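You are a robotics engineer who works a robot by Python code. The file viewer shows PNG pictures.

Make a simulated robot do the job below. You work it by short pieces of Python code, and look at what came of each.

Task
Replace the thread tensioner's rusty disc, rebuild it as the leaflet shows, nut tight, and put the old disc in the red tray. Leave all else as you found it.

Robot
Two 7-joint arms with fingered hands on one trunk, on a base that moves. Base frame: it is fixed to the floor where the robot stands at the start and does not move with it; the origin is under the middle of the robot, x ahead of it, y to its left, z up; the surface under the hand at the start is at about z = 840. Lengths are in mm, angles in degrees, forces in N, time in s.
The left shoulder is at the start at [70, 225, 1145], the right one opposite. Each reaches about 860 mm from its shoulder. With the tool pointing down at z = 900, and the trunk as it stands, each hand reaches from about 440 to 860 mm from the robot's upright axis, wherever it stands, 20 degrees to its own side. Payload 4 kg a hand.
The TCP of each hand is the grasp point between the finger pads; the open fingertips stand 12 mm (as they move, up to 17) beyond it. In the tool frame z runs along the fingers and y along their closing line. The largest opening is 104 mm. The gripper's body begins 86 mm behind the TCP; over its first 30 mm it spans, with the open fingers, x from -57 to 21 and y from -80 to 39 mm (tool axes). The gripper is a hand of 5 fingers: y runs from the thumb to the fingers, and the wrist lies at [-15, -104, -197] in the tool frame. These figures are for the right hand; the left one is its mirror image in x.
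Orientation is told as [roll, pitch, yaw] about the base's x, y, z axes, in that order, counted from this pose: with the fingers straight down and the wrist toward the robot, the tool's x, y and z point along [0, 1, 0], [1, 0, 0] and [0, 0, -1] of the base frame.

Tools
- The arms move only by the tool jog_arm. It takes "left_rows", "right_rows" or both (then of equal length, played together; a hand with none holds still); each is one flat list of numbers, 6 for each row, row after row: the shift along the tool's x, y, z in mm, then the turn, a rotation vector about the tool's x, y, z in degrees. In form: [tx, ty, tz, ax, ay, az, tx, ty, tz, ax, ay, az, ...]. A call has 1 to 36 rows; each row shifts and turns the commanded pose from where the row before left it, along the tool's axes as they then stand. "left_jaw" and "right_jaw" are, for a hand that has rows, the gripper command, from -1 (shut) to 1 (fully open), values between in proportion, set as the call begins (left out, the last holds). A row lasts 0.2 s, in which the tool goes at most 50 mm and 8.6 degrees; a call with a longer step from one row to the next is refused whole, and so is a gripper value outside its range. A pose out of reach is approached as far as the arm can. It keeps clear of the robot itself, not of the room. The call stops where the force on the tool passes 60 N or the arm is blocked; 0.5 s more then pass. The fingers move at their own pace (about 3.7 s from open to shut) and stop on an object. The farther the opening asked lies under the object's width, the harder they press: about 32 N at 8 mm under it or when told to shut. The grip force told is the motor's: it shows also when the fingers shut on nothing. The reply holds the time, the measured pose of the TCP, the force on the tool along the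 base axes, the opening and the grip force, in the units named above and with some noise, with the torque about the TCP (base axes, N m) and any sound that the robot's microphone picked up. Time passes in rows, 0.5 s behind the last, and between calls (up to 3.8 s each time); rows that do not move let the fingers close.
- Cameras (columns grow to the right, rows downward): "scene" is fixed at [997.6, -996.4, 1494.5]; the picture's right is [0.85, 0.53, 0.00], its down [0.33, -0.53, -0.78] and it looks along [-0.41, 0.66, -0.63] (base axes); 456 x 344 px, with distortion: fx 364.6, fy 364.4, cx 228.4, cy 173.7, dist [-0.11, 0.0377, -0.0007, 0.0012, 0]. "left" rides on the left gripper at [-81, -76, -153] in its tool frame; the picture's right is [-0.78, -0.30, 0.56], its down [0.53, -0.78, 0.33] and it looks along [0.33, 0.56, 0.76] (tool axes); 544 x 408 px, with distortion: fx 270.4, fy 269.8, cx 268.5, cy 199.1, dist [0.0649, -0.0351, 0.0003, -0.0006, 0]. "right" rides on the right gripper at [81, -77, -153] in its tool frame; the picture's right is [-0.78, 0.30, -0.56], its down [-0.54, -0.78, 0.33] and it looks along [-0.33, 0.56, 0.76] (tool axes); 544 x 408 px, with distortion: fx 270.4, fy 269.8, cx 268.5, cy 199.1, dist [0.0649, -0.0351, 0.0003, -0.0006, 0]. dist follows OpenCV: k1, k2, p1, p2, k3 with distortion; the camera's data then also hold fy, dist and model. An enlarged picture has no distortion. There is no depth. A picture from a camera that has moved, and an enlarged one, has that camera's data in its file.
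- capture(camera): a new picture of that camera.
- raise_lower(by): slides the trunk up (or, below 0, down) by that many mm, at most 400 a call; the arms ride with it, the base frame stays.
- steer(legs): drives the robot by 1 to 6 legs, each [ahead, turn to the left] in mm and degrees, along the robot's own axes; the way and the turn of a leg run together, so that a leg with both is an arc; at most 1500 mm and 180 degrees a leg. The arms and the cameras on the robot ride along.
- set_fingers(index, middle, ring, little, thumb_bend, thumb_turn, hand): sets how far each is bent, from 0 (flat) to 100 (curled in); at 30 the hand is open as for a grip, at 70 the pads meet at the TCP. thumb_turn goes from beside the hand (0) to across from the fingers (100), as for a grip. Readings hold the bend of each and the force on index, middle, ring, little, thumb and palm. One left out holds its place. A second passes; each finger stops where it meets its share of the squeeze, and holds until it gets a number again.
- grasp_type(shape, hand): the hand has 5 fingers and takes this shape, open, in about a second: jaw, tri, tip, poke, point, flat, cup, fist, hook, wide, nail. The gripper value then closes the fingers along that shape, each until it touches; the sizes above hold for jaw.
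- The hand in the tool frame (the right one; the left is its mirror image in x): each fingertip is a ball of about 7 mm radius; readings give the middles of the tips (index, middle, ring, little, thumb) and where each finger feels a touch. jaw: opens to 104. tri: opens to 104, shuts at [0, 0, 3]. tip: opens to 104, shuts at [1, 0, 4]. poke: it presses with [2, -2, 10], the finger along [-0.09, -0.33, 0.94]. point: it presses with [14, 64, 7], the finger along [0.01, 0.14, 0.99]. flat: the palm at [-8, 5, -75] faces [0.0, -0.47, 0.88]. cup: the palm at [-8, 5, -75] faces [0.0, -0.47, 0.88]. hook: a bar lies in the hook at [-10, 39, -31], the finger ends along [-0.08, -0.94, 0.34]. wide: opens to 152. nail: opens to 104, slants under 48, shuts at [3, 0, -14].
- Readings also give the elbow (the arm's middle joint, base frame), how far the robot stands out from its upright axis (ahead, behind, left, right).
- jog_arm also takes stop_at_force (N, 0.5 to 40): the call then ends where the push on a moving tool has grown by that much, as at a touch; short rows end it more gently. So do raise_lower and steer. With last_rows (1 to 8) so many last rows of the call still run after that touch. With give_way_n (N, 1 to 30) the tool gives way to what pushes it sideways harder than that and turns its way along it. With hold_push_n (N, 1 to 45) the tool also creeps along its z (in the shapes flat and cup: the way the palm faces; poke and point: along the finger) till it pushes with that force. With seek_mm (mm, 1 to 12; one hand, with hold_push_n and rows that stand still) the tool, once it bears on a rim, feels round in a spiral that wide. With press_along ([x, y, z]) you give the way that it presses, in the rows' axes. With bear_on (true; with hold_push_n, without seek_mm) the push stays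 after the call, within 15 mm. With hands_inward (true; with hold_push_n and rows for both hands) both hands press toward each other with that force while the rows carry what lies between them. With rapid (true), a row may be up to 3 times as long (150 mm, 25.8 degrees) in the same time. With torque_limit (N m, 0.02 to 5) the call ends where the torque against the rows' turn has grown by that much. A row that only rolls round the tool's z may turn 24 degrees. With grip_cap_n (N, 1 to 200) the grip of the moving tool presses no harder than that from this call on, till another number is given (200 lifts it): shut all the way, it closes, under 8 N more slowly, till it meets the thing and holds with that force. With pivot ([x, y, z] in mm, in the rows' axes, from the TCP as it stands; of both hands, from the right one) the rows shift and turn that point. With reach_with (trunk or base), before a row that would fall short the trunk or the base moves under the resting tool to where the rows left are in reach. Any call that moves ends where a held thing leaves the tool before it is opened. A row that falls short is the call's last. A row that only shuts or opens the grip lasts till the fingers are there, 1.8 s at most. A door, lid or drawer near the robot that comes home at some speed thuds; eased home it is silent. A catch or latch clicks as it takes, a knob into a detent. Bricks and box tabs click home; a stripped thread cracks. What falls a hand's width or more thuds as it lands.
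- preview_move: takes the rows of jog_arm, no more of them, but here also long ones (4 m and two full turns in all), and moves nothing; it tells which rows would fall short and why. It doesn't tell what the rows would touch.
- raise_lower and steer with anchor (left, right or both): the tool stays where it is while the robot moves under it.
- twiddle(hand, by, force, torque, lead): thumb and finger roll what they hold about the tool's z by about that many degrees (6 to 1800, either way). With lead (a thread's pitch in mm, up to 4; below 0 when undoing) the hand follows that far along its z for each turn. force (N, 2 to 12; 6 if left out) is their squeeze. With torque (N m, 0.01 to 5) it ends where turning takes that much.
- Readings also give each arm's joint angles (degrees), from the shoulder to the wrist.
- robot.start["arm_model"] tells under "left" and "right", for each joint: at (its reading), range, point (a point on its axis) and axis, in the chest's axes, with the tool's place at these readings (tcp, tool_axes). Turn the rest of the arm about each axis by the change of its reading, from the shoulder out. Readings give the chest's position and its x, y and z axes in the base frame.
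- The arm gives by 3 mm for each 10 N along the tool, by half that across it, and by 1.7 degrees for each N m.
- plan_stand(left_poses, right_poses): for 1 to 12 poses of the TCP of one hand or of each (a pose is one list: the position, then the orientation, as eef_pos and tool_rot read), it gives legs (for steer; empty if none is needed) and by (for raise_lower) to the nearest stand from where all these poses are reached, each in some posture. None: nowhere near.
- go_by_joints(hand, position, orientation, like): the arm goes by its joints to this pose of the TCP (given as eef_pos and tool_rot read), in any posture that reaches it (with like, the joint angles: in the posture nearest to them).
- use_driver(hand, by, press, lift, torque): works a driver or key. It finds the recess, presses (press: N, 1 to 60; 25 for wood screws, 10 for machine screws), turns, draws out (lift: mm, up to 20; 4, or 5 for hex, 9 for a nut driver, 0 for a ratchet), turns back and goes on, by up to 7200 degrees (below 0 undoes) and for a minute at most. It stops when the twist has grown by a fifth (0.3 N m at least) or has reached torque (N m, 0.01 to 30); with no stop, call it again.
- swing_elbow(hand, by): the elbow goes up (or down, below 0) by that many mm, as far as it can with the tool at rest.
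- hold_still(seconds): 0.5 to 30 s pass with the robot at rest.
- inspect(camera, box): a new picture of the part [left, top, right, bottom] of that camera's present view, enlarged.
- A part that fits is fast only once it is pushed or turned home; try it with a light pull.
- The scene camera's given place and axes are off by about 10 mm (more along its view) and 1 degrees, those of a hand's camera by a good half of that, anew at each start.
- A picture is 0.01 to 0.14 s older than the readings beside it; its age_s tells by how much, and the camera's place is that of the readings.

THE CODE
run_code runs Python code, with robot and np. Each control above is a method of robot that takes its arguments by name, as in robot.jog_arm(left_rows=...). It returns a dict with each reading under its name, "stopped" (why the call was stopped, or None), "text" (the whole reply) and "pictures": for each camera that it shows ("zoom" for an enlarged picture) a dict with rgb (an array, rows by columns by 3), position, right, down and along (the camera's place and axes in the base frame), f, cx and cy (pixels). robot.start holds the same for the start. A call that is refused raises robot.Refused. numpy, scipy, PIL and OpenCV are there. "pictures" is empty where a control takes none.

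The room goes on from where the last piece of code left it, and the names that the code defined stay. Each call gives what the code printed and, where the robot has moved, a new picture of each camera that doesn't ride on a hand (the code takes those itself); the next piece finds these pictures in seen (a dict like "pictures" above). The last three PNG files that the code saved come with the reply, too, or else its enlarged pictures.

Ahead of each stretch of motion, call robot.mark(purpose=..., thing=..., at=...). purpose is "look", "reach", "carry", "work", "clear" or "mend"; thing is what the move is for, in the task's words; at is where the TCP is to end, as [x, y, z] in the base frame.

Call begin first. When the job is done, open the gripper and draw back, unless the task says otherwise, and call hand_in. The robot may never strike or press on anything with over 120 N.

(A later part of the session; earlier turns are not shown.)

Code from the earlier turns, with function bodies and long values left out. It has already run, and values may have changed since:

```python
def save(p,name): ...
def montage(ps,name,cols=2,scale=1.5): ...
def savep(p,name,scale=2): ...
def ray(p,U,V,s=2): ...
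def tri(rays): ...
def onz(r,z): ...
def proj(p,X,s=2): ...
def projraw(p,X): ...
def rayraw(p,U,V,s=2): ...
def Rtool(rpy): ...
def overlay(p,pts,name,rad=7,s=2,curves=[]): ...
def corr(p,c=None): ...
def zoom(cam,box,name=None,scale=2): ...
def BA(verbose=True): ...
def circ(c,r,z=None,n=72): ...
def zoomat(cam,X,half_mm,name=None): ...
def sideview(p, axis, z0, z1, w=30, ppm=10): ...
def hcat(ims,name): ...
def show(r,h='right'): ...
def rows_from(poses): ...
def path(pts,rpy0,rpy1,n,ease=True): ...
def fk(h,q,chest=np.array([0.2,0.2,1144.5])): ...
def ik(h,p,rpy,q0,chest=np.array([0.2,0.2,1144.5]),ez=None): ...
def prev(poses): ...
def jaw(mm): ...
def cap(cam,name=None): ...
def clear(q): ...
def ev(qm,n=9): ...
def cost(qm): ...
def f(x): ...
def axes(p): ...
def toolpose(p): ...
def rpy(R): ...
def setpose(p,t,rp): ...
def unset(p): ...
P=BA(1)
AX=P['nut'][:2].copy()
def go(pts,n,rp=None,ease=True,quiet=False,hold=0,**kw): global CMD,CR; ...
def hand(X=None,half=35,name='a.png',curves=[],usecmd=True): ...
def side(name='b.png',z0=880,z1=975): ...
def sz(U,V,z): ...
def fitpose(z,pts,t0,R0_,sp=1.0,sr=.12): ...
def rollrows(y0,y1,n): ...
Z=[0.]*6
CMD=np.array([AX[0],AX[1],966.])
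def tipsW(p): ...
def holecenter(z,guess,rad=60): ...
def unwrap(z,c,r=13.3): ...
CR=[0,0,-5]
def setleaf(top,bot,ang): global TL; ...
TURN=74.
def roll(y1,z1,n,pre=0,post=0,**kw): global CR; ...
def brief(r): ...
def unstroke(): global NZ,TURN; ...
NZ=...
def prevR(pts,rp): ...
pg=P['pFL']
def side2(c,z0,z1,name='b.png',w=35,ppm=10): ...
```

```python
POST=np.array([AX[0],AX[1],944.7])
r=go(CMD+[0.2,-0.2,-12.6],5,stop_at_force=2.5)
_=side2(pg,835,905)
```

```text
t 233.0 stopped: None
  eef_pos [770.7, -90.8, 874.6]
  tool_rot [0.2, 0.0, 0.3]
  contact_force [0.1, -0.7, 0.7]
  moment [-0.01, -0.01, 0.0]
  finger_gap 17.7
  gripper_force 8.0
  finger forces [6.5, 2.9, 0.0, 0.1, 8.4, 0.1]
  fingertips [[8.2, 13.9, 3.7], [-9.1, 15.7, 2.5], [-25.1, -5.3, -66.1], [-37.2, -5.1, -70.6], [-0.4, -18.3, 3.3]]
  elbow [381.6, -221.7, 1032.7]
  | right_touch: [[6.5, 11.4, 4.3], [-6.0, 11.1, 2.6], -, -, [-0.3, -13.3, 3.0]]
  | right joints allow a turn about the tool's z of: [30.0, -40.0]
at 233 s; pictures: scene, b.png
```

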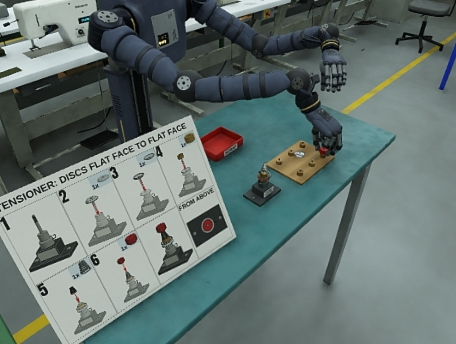

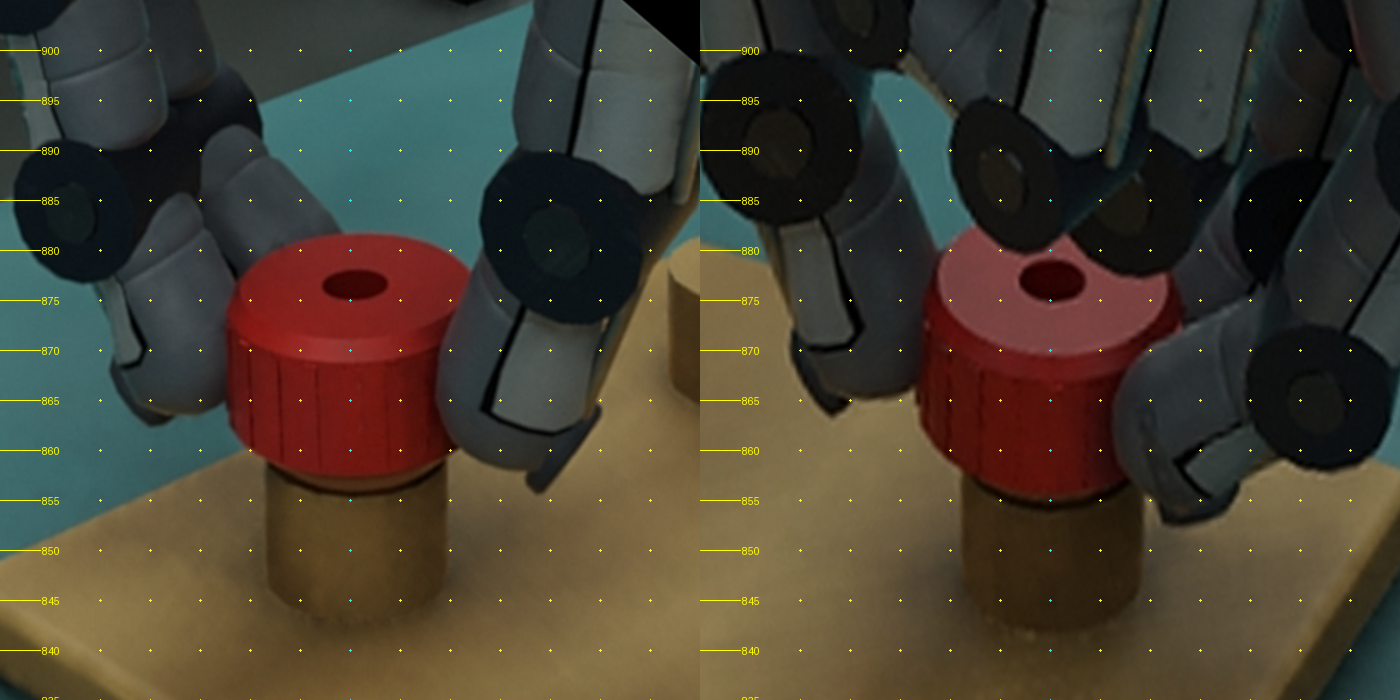

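```python
NUTPOSE=(CMD.copy(),list(CR))
robot.mark(purpose='clear',thing='nut',at=[771,-91,900])
r=robot.jog_arm(right_rows=Z,right_jaw=jaw(38)); brief(r)
robot.mark(purpose='reach',thing='spring',at=[688.4,-329,930])
r=go([CMD+[0,0,45],[750,-150,975],[AX[0],AX[1]+10,985],[AX[0],AX[1],958]],14,rp=[0,0,-5])
z12=hand(X=POST,half=35,curves=[circ(POST,1.9),circ(POST,16.6,908.3)]); _=side2(pg,835,905)
```

```text
234.5 None [770.6, -90.6, 874.5] [0.2, 0.0, 0.3] F [-0.4, 0.2, 0.1] [0.02, 0.18, 0.13] M [0.0, -0.04, -0.01] gap 37.9 [0.0, 0.0, 0.1, 0.0, 0.0, 0.0] []
t 237.8 stopped: None
  eef_pos [687.5, -328.9, 957.7]
  tool_rot [-0.1, 0.2, -5.0]
  contact_force [-0.2, 0.8, 0.1]
  moment [0.0, 0.02, 0.03]
  finger_gap 37.9
  gripper_force 0.1
  finger forces [0.1, 0.0, 0.1, 0.0, 0.0, 0.0]
  fingertips [[9.2, 26.5, 3.9], [-9.0, 25.5, 3.6], [-25.3, -6.9, -56.0], [-36.5, -8.0, -62.0], [0.4, -27.2, 3.2]]
  elbow [314.8, -402.0, 1011.1]
  | right joints allow a turn about the tool's z of: [100.0, -70.0]
cam-derived TCP - CMD [-2.27 -0.36  0.63] [-0.15  0.21 -4.97]
at 238 s; pictures: scene, a.png, b.png
```

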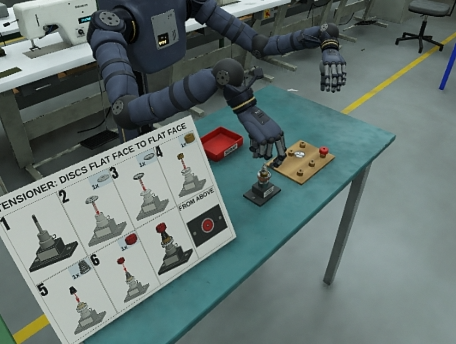

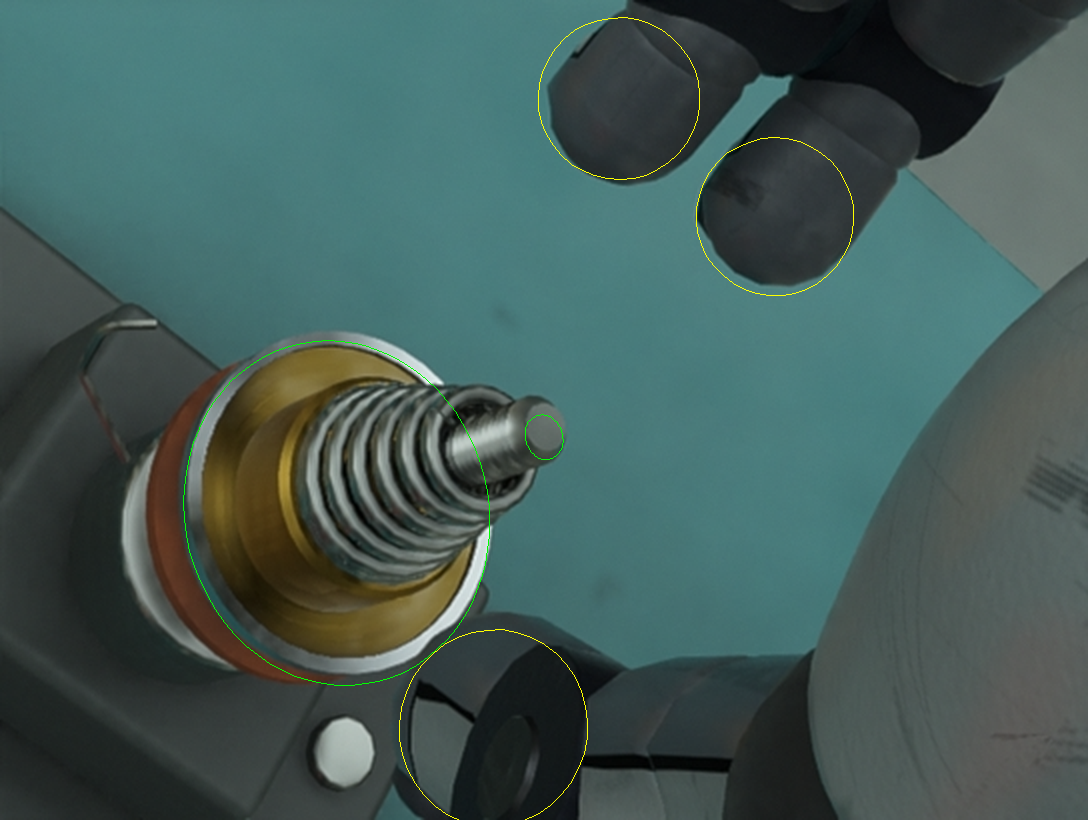

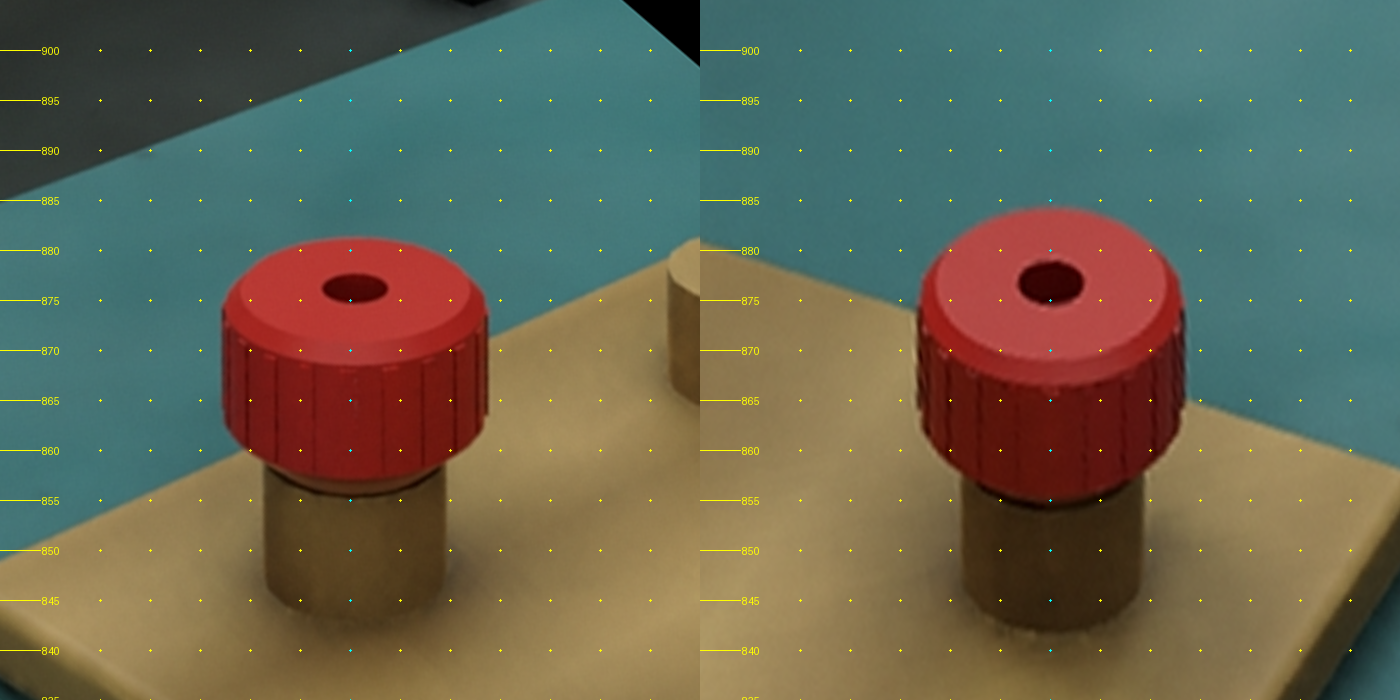

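```python
r=go([AX[0],AX[1],930],5,quiet=True); brief(r)
r=robot.jog_arm(right_rows=Z,right_jaw=-1,grip_cap_n=3); show(r)
z12=hand(half=30,curves=[circ(POST,1.9),circ(POST,16.6,908.3)]); _=side('b.png',895,965)
```

```text
239.1 None [688.7, -327.9, 929.5] [-0.1, 0.2, -5.0] F [-0.9, 0.2, 0.5] None M [0.04, 0.02, -0.01] gap 37.9 [0.0, 0.0, 0.0, 0.1, 0.1, 0.0] []
t 241.0 stopped: None
  eef_pos [687.4, -328.5, 930.7]
  tool_rot [-0.1, 0.1, -5.0]
  contact_force [-0.1, -0.8, 0.7]
  moment [-0.01, 0.0, -0.01]
  finger_gap 9.0
  gripper_force 3.2
  finger forces [0.7, 2.8, 0.0, 0.0, 4.0, 0.1]
  fingertips [[7.9, 13.0, 3.1], [-9.2, 11.9, 3.9], [-24.9, -7.4, -58.6], [-36.0, -7.5, -65.3], [0.0, -12.1, 2.3]]
  elbow [308.5, -401.7, 998.2]
  | right_mean force: [-0.04, -0.05, 0.25]
  | right_touch: [[4.0, 7.8, 4.3], [-4.1, 7.7, 9.9], -, -, [0.4, -6.0, 4.9]]
  | right joints allow a turn about the tool's z of: [100.0, -70.0]
cam-derived TCP - CMD [-0.71 -0.62  0.58] [-0.16  0.11 -4.96]
at 241 s; pictures: scene, a.png, b.png
```

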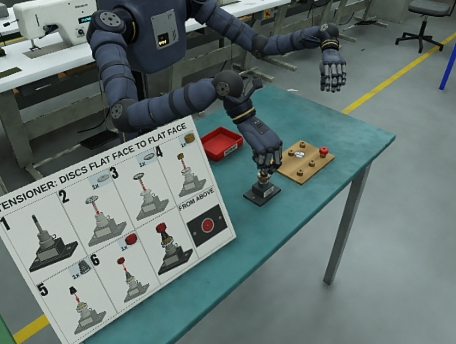

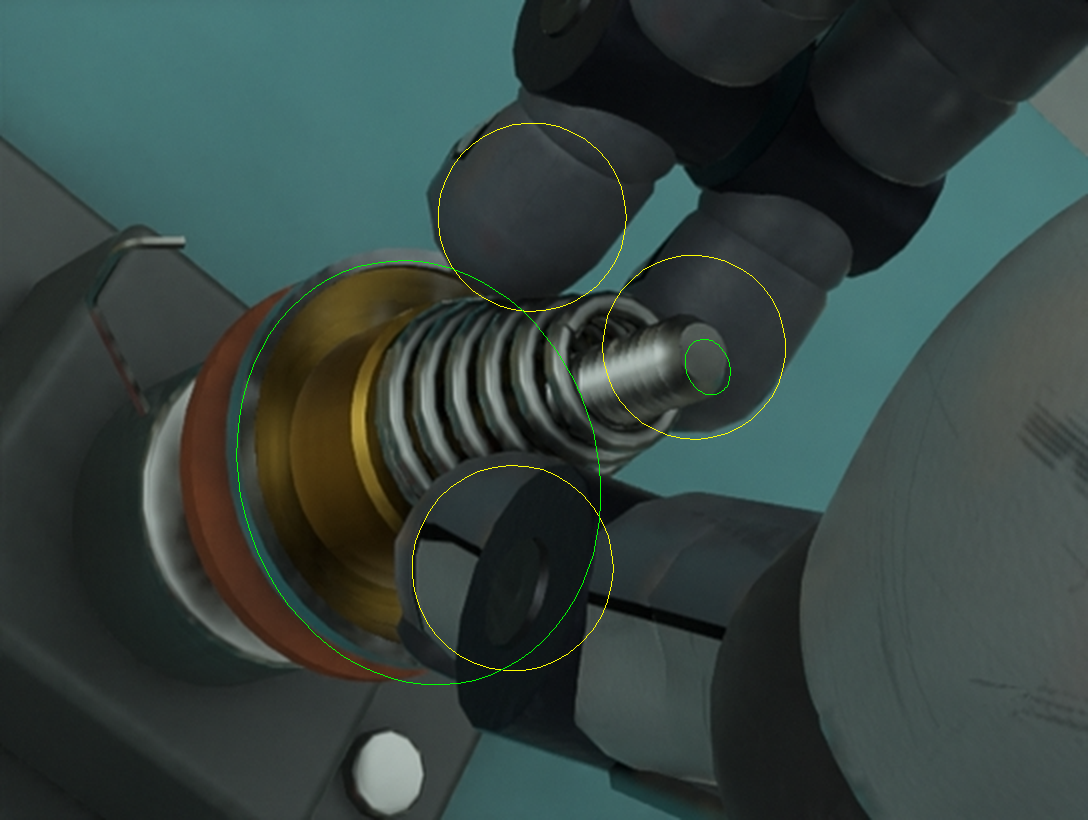

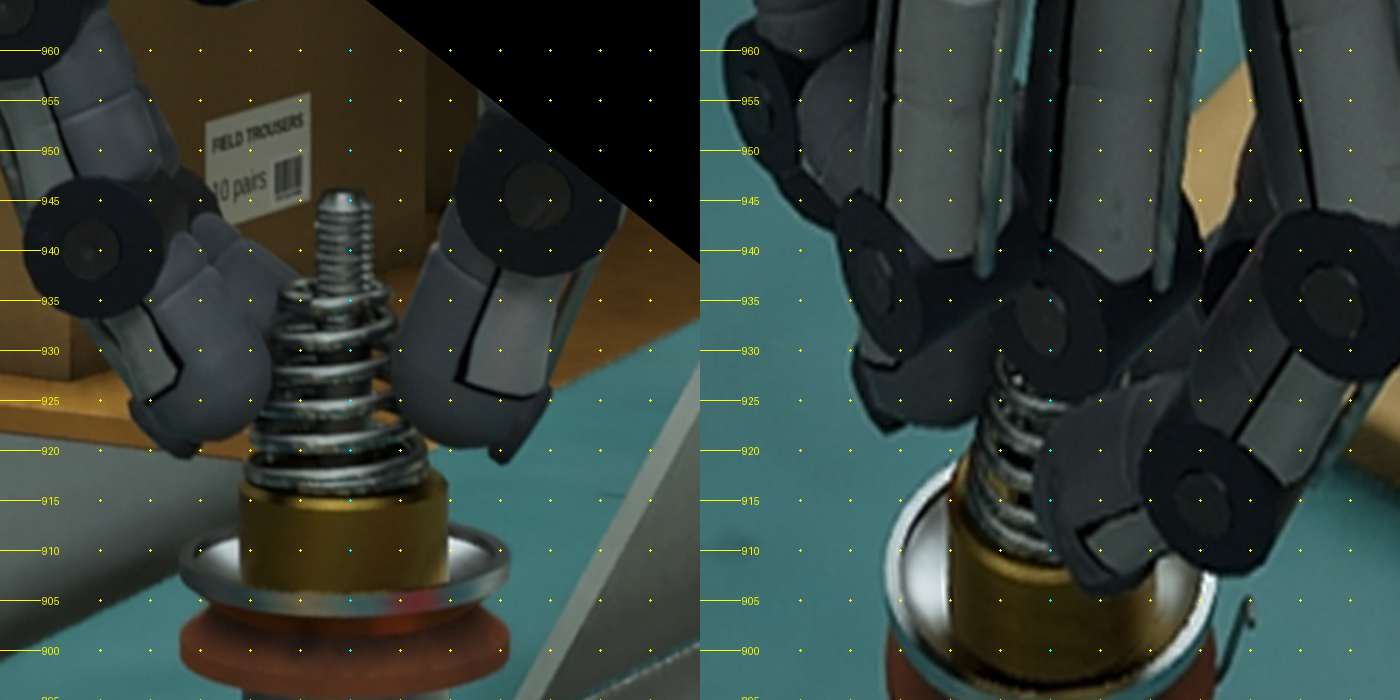

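```python
pg=P['pFR']
robot.mark(purpose='carry',thing='spring',at=[745,-208,874])
r=go(CMD+[0,0,22],5)
z12=hand(half=30,curves=[circ(POST,1.9),circ(POST,16.6,908.3)]); _=side('b.png',895,965)
```

```text
t 242.3 stopped: None
  eef_pos [687.6, -329.4, 952.8]
  tool_rot [-0.1, 0.1, -5.0]
  contact_force [0.5, -0.2, -0.3]
  moment [-0.03, 0.0, 0.0]
  finger_gap 8.5
  gripper_force 3.3
  finger forces [1.8, 2.6, 0.0, 0.0, 3.6, 0.1]
  fingertips [[8.2, 12.6, 4.0], [-9.7, 10.5, 3.3], [-25.6, -5.9, -61.3], [-35.9, -6.8, -65.6], [1.4, -12.3, 3.3]]
  elbow [313.2, -401.7, 1010.0]
  | right_touch: [[5.6, 8.2, 5.2], [-3.8, 7.5, 6.8], -, -, [-0.1, -5.9, 4.6]]
  | right joints allow a turn about the tool's z of: [100.0, -70.0]
cam-derived TCP - CMD [-1.79 -0.35  0.84] [-0.11  0.16 -4.88]
at 242 s; pictures: scene, a.png, b.png
```

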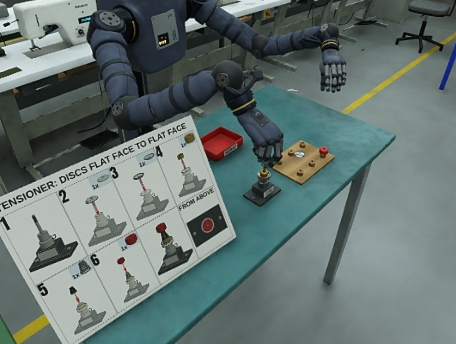

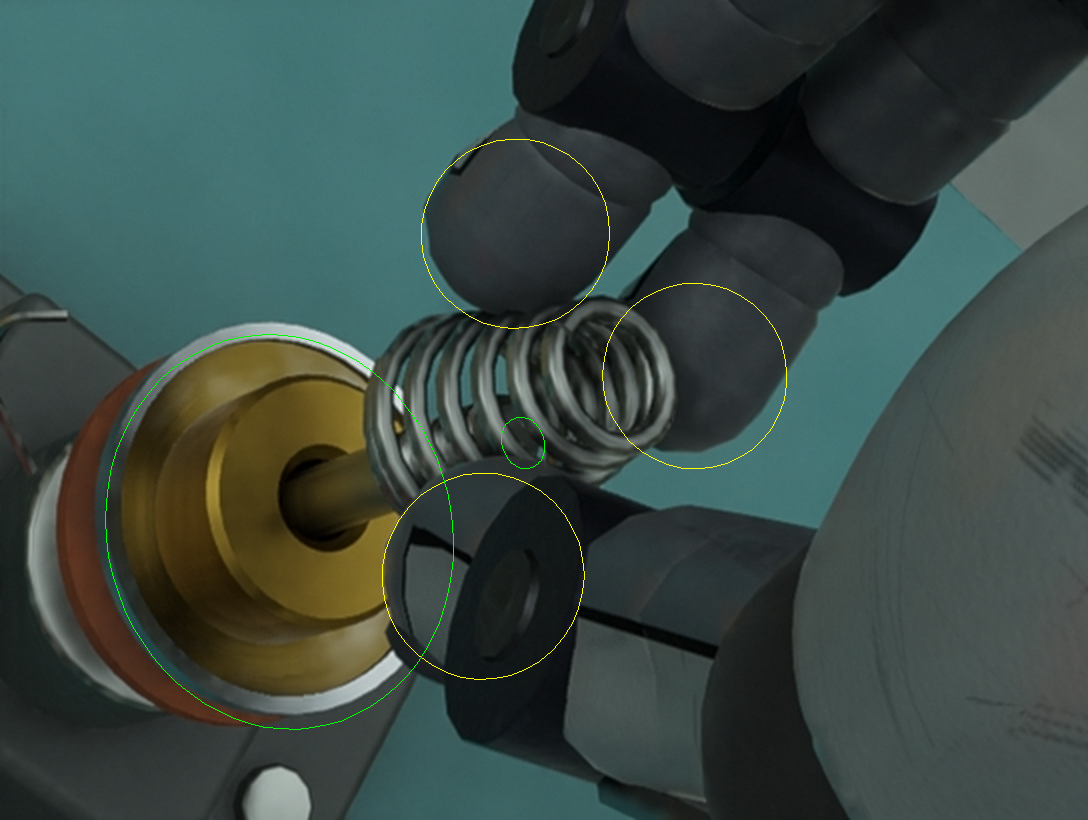

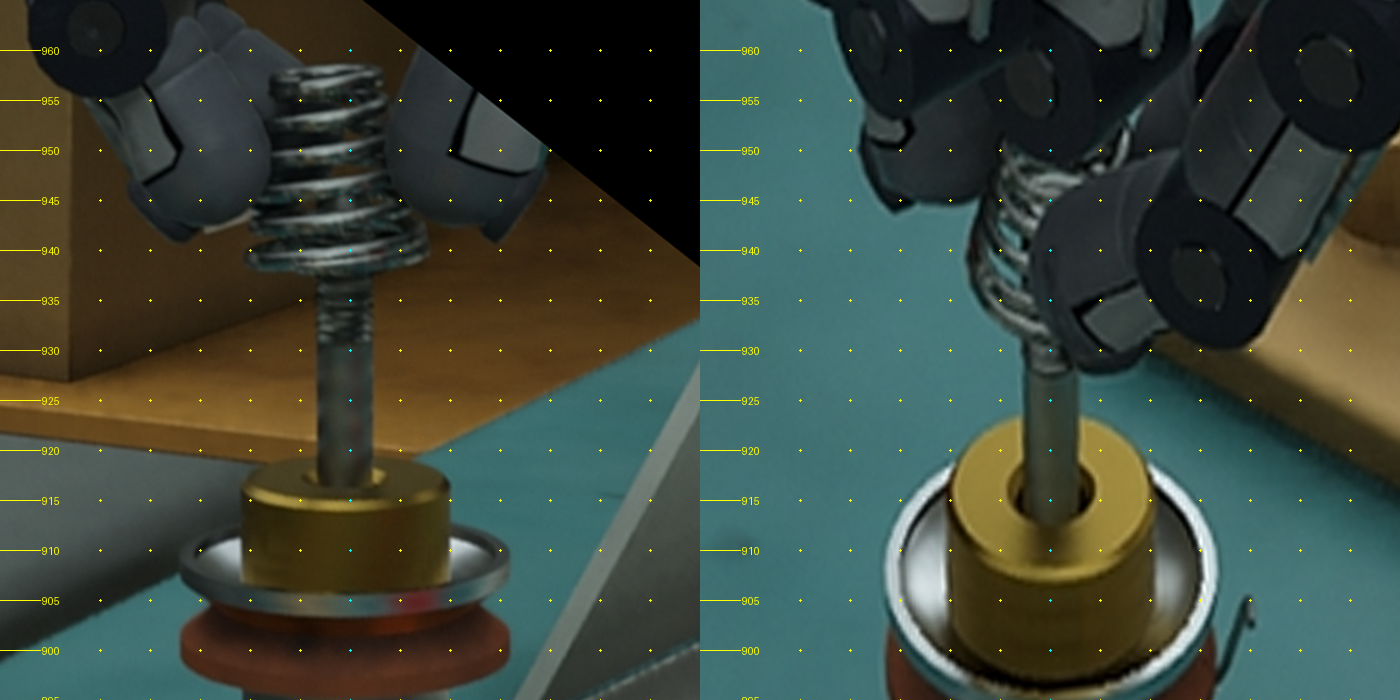

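```python
r=go([CMD+[0,0,22],CMD+[15,30,26],[pg[0]-1,pg[1],930],[pg[0]-1,pg[1],886]],13)
z11=hand(half=30,curves=[circ(pg,1.4),circ(pg,9.2,859.6)]); _=side2(pg,835,905)
```

```text
t 245.2 stopped: None
  eef_pos [745.2, -207.4, 886.8]
  tool_rot [-0.1, 0.2, -5.0]
  contact_force [0.1, -0.3, 0.5]
  moment [0.02, -0.05, 0.0]
  finger_gap 7.5
  gripper_force 2.8
  finger forces [1.3, 2.7, 0.1, 0.1, 3.4, 0.0]
  fingertips [[8.2, 12.6, 4.0], [-9.7, 10.5, 3.3], [-25.6, -5.9, -61.3], [-35.9, -6.8, -65.6], [-0.5, -12.2, 2.7]]
  elbow [358.2, -312.3, 1002.1]
  | right_touch: [[5.2, 7.8, 4.4], [-4.5, 8.0, 7.0], -, -, [0.3, -6.0, 4.3]]
  | right joints allow a turn about the tool's z of: [60.0, -60.0]
cam-derived TCP - CMD [ 0.14 -1.05  0.56] [-0.1   0.07 -4.89]
at 245 s; pictures: scene, a.png, b.png
```

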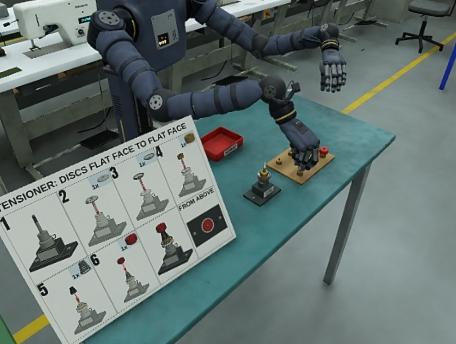

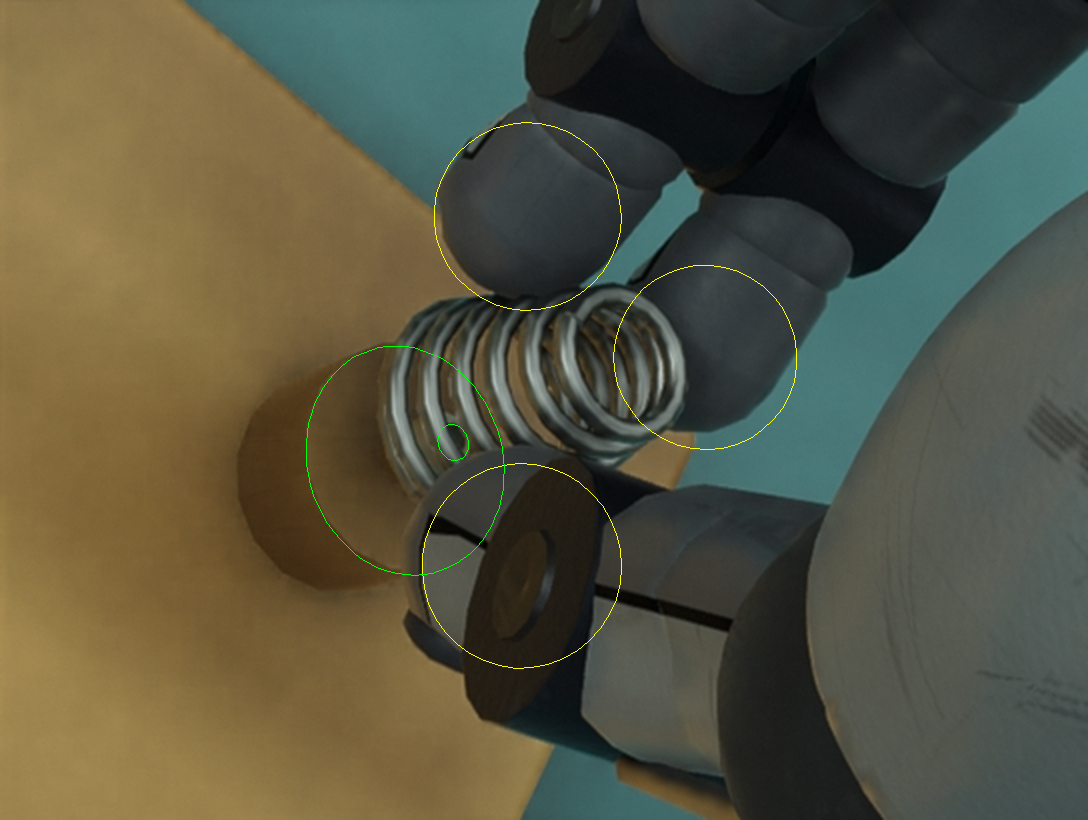

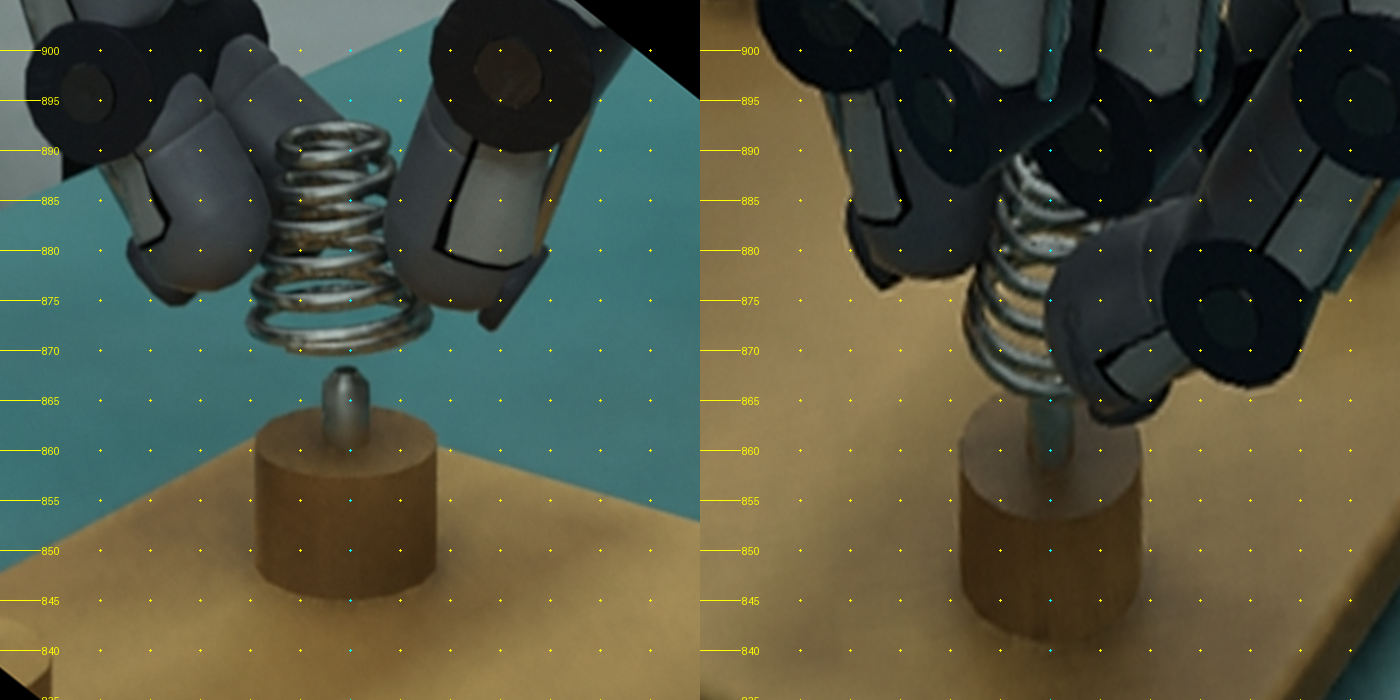

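```python
r=go([CMD+[0.1,-1.3,-3],CMD+[0.1,-1.3,-11.5]],5,stop_at_force=1.5)
_=side2(pg,835,905)
```

```text
t 246.5 stopped: None
  eef_pos [745.1, -210.3, 875.2]
  tool_rot [-0.1, 0.1, -5.0]
  contact_force [0.1, 0.8, 1.0]
  moment [0.01, 0.04, 0.0]
  finger_gap 7.5
  gripper_force 2.6
  finger forces [1.5, 3.0, 0.0, 0.0, 3.6, 0.0]
  fingertips [[8.2, 12.6, 4.0], [-9.7, 10.5, 3.3], [-25.6, -5.9, -61.3], [-35.9, -6.8, -65.6], [-0.5, -12.2, 2.7]]
  elbow [354.2, -310.0, 996.0]
  | right_touch: [[5.0, 7.3, 4.0], [-3.7, 7.8, 8.8], -, -, [-0.7, -6.2, 5.2]]
  | right joints allow a turn about the tool's z of: [60.0, -60.0]
at 247 s; pictures: scene, b.png
```

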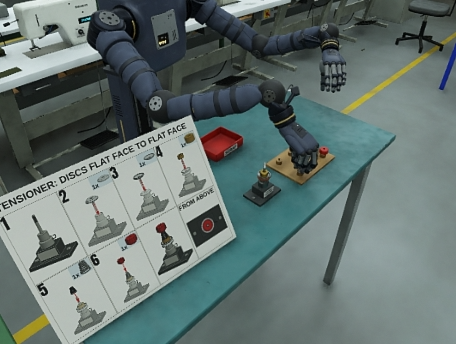

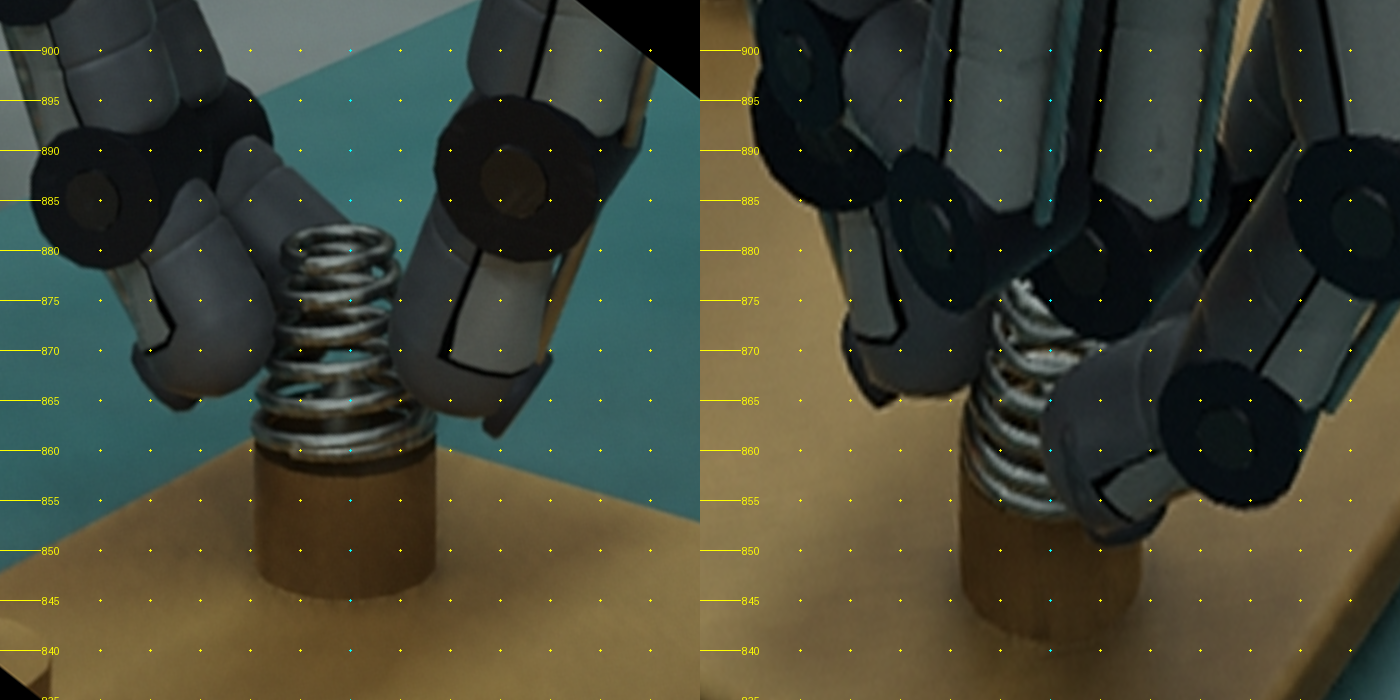

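```python
SPRPOSE=(CMD.copy(),list(CR))
robot.mark(purpose='clear',thing='spring',at=[745,-209,905])
r=robot.jog_arm(right_rows=Z,right_jaw=jaw(48)); brief(r)
robot.mark(purpose='reach',thing='upper disc with spacer',at=[688,-329,910])
r=go([CMD+[0,0,50],[725,-250,980],[AX[0],AX[1]+8,985],[AX[0]-.3,AX[1],956]],12,quiet=True); brief(r)
assert r['right_finger_gap']>44
r=go([AX[0]-.3,AX[1],910],6)
z12=hand(half=35,curves=[circ(POST,1.9),circ(POST,16.6,908.3)]); _=side('b.png',885,955); _=side2(pg,835,895,'c.png')
```

```text
248.1 None [744.2, -209.2, 874.0] [-0.1, 0.2, -5.0] F [-0.2, 0.5, 0.8] [0.01, -0.12, 0.32] M [0.01, -0.01, 0.02] gap 46.8 [0.0, 0.1, 0.0, 0.1, 0.0, 0.1] []
250.8 None [687.8, -329.3, 956.2] [-0.1, 0.2, -5.0] F [-0.1, -0.8, 0.2] None M [0.01, 0.02, -0.01] gap 46.8 [0.1, 0.1, 0.0, 0.0, 0.1, 0.0] []
t 252.3 stopped: None
  eef_pos [688.0, -328.5, 910.3]
  tool_rot [-0.1, 0.2, -5.0]
  contact_force [-0.5, -0.9, 0.3]
  moment [-0.01, -0.03, 0.0]
  finger_gap 46.8
  gripper_force 0.0
  finger forces [0.0, 0.0, 0.1, 0.0, 0.0, 0.0]
  fingertips [[8.6, 31.3, 4.5], [-9.1, 31.6, 4.4], [-25.2, -7.0, -55.7], [-36.8, -8.3, -62.1], [0.2, -32.6, 4.1]]
  elbow [305.2, -401.8, 988.3]
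  | right joints allow a turn about the tool's z of: [100.0, -70.0]
cam-derived TCP - CMD [-1.36 -0.48  0.16] [-0.1   0.2  -4.92]
at 252 s; pictures: scene, a.png, b.png, c.png
```

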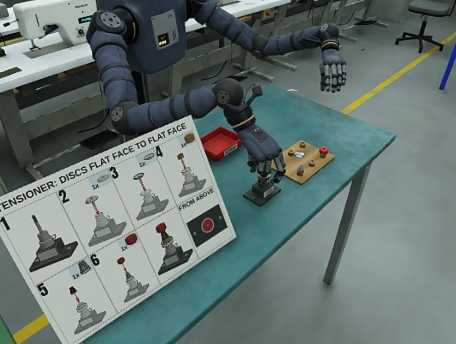

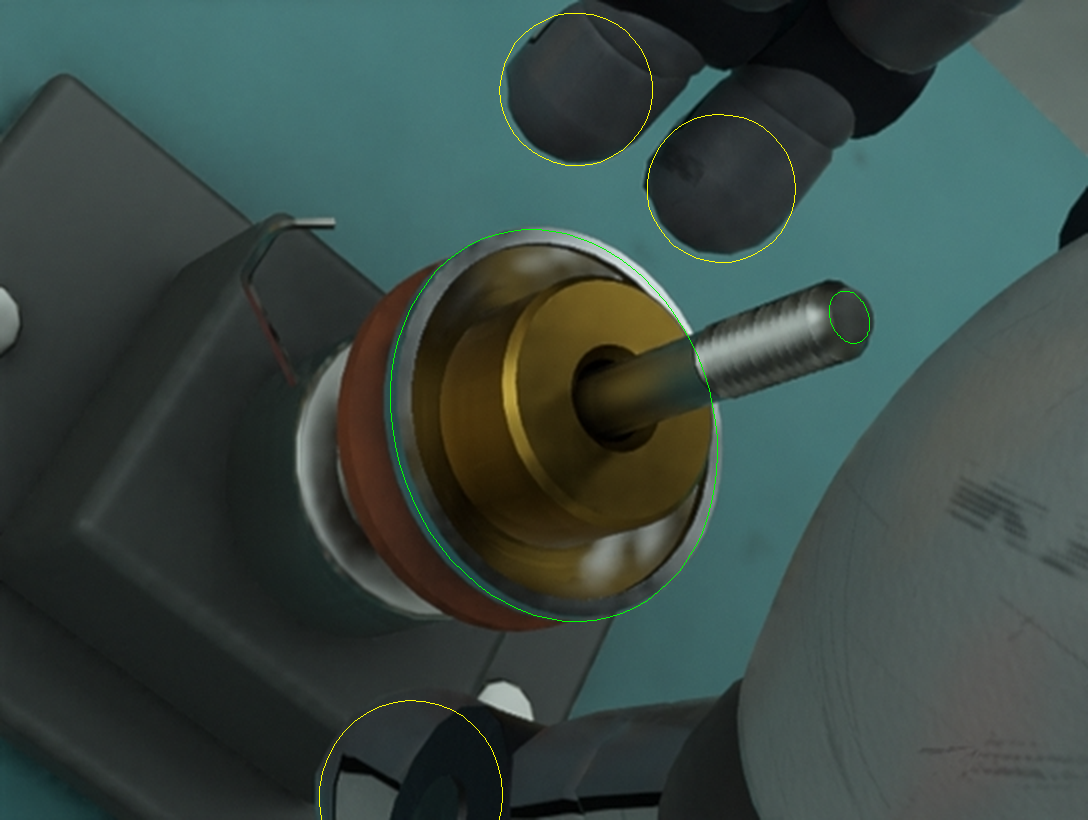

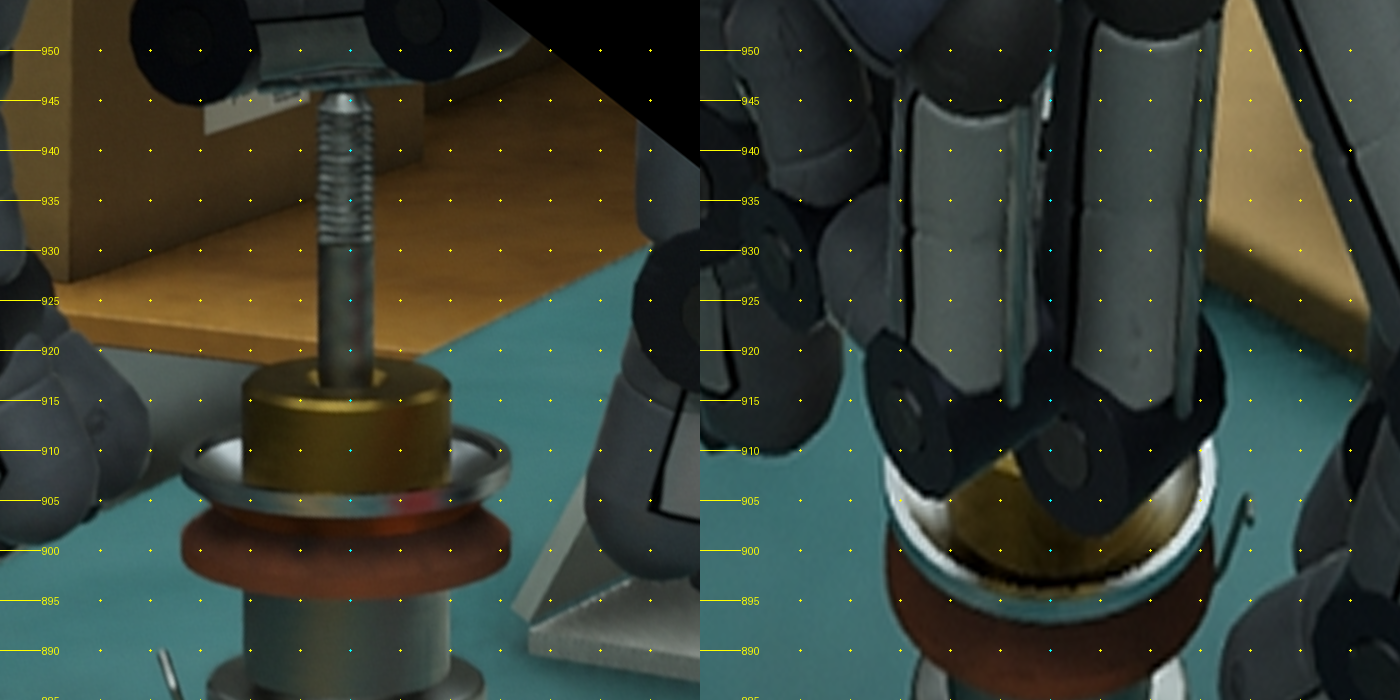

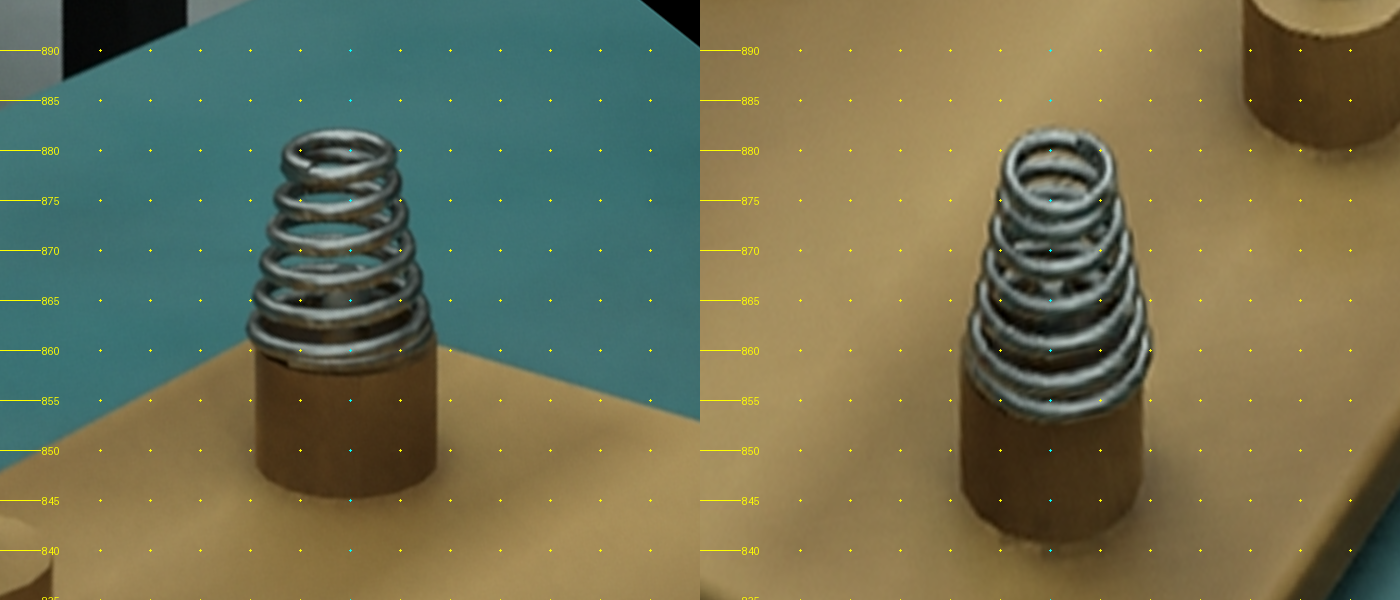

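```python
r=robot.jog_arm(right_rows=Z,right_jaw=-1,grip_cap_n=4); show(r)
z12=hand(half=35,curves=[circ(POST,1.9),circ(POST,16.6,908.3)]); _=side('b.png',885,955)
```

```text
t 253.8 stopped: None
  eef_pos [688.0, -328.6, 910.5]
  tool_rot [-0.1, 0.2, -5.0]
  contact_force [-0.1, -0.1, 0.0]
  moment [-0.03, 0.0, -0.01]
  finger_gap 24.5
  gripper_force 3.9
  finger forces [2.3, 2.4, 0.0, 0.0, 4.7, 0.1]
  fingertips [[9.3, 19.6, 4.5], [-7.0, 19.5, 4.0], [-25.3, -7.7, -60.2], [-36.4, -7.6, -65.5], [0.2, -21.9, 3.1]]
  elbow [305.2, -401.8, 988.3]
  | right_mean force: [0.04, -0.04, -0.04]
  | right_touch: [[6.2, 14.2, 3.7], [-5.7, 14.5, 3.1], -, -, [-0.1, -15.8, 2.8]]
  | right joints allow a turn about the tool's z of: [100.0, -70.0]
cam-derived TCP - CMD [-1.48 -0.64  0.38] [-0.12  0.2  -4.94]
at 254 s; pictures: scene, a.png, b.png
```

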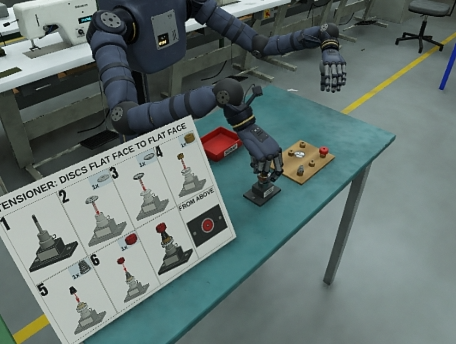

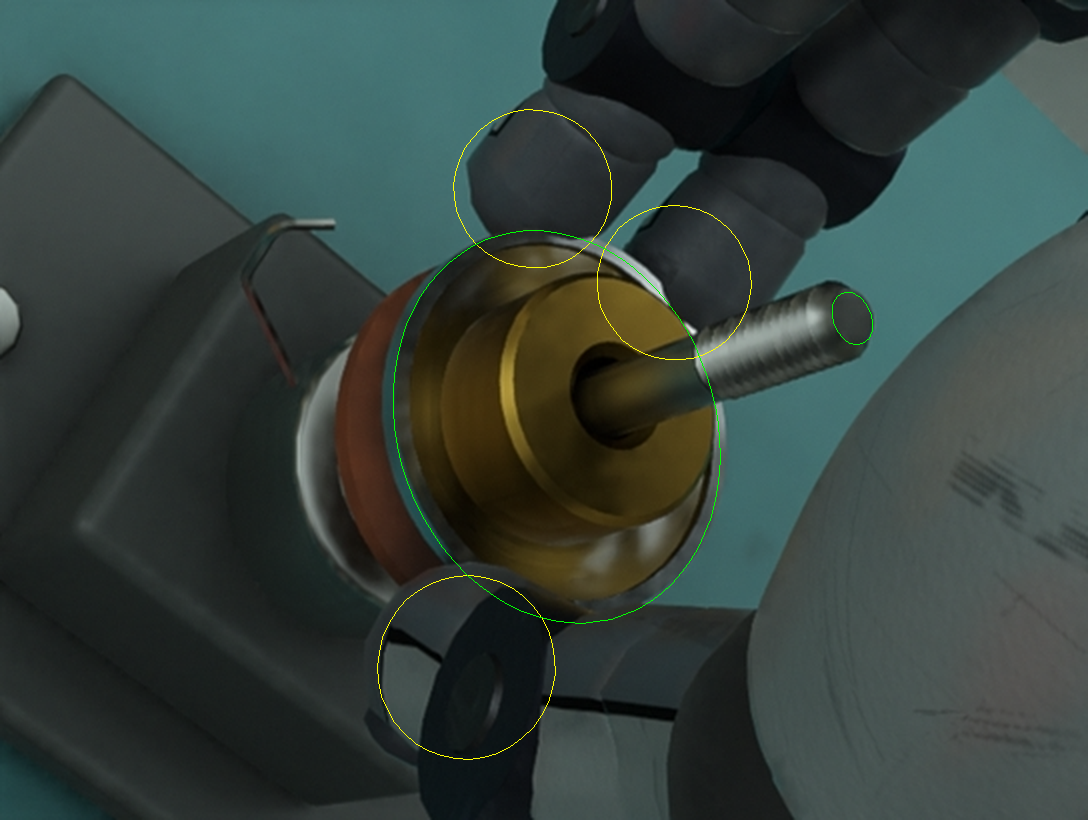

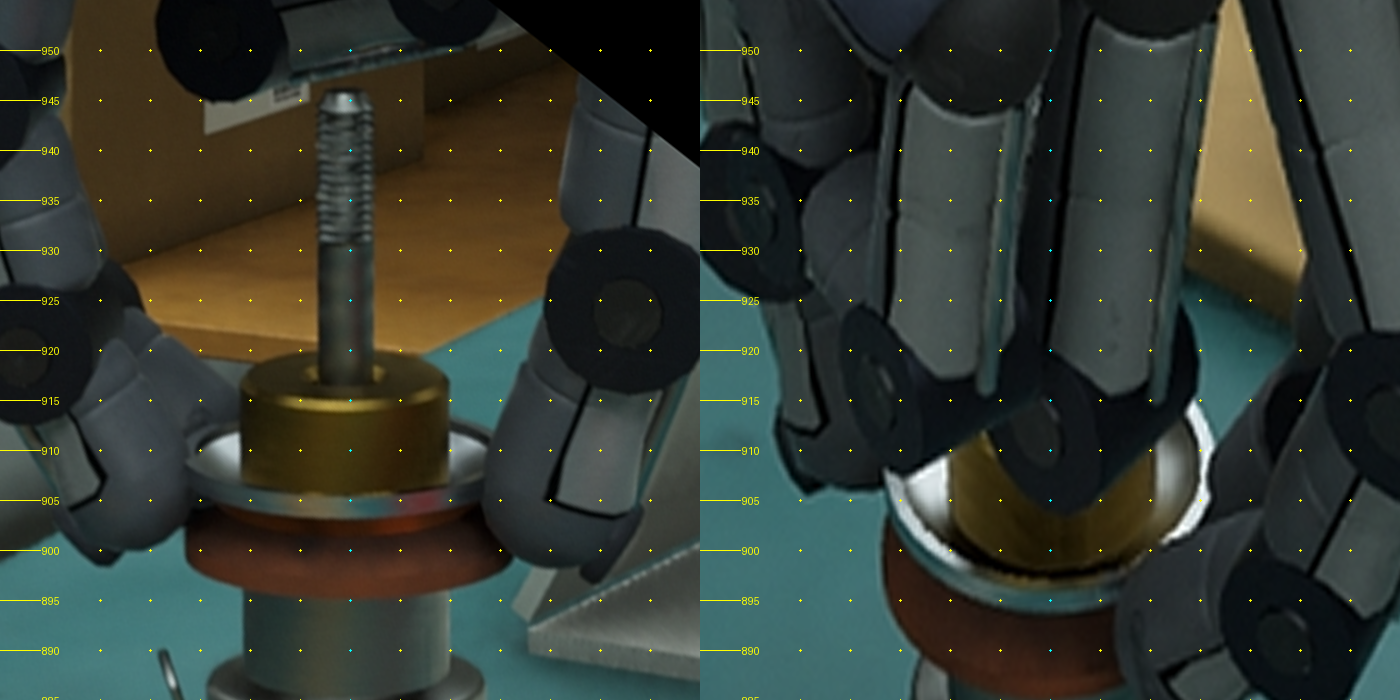

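```python
pg=P['pNR']
robot.mark(purpose='carry',thing='upper disc with spacer',at=[672,-192,867])
r=go(CMD+[0,0,32],8)
z12=hand(half=35,curves=[circ(POST,1.9),circ(POST,16.6,940.3)]); _=side('b.png',890,965)
```

```text
t 255.8 stopped: None
  eef_pos [688.3, -328.5, 942.2]
  tool_rot [-0.1, 0.1, -5.0]
  contact_force [-0.5, -0.6, 0.3]
  moment [0.01, 0.02, 0.0]
  finger_gap 25.1
  gripper_force 3.8
  finger forces [2.3, 2.4, 0.0, 0.0, 4.5, 0.1]
  fingertips [[9.3, 19.6, 4.5], [-7.0, 19.5, 4.0], [-23.5, -6.1, -61.8], [-36.5, -7.3, -66.6], [0.2, -21.9, 3.1]]
  elbow [310.0, -400.8, 1003.9]
  | right_touch: [[5.7, 15.7, 2.6], [-5.6, 14.5, 2.8], -, -, [-0.3, -15.7, 3.0]]
  | right joints allow a turn about the tool's z of: [100.0, -80.0]
cam-derived TCP - CMD [-0.32  0.42 -0.12] [-0.06  0.22 -5.  ]
at 256 s; pictures: scene, a.png, b.png
```

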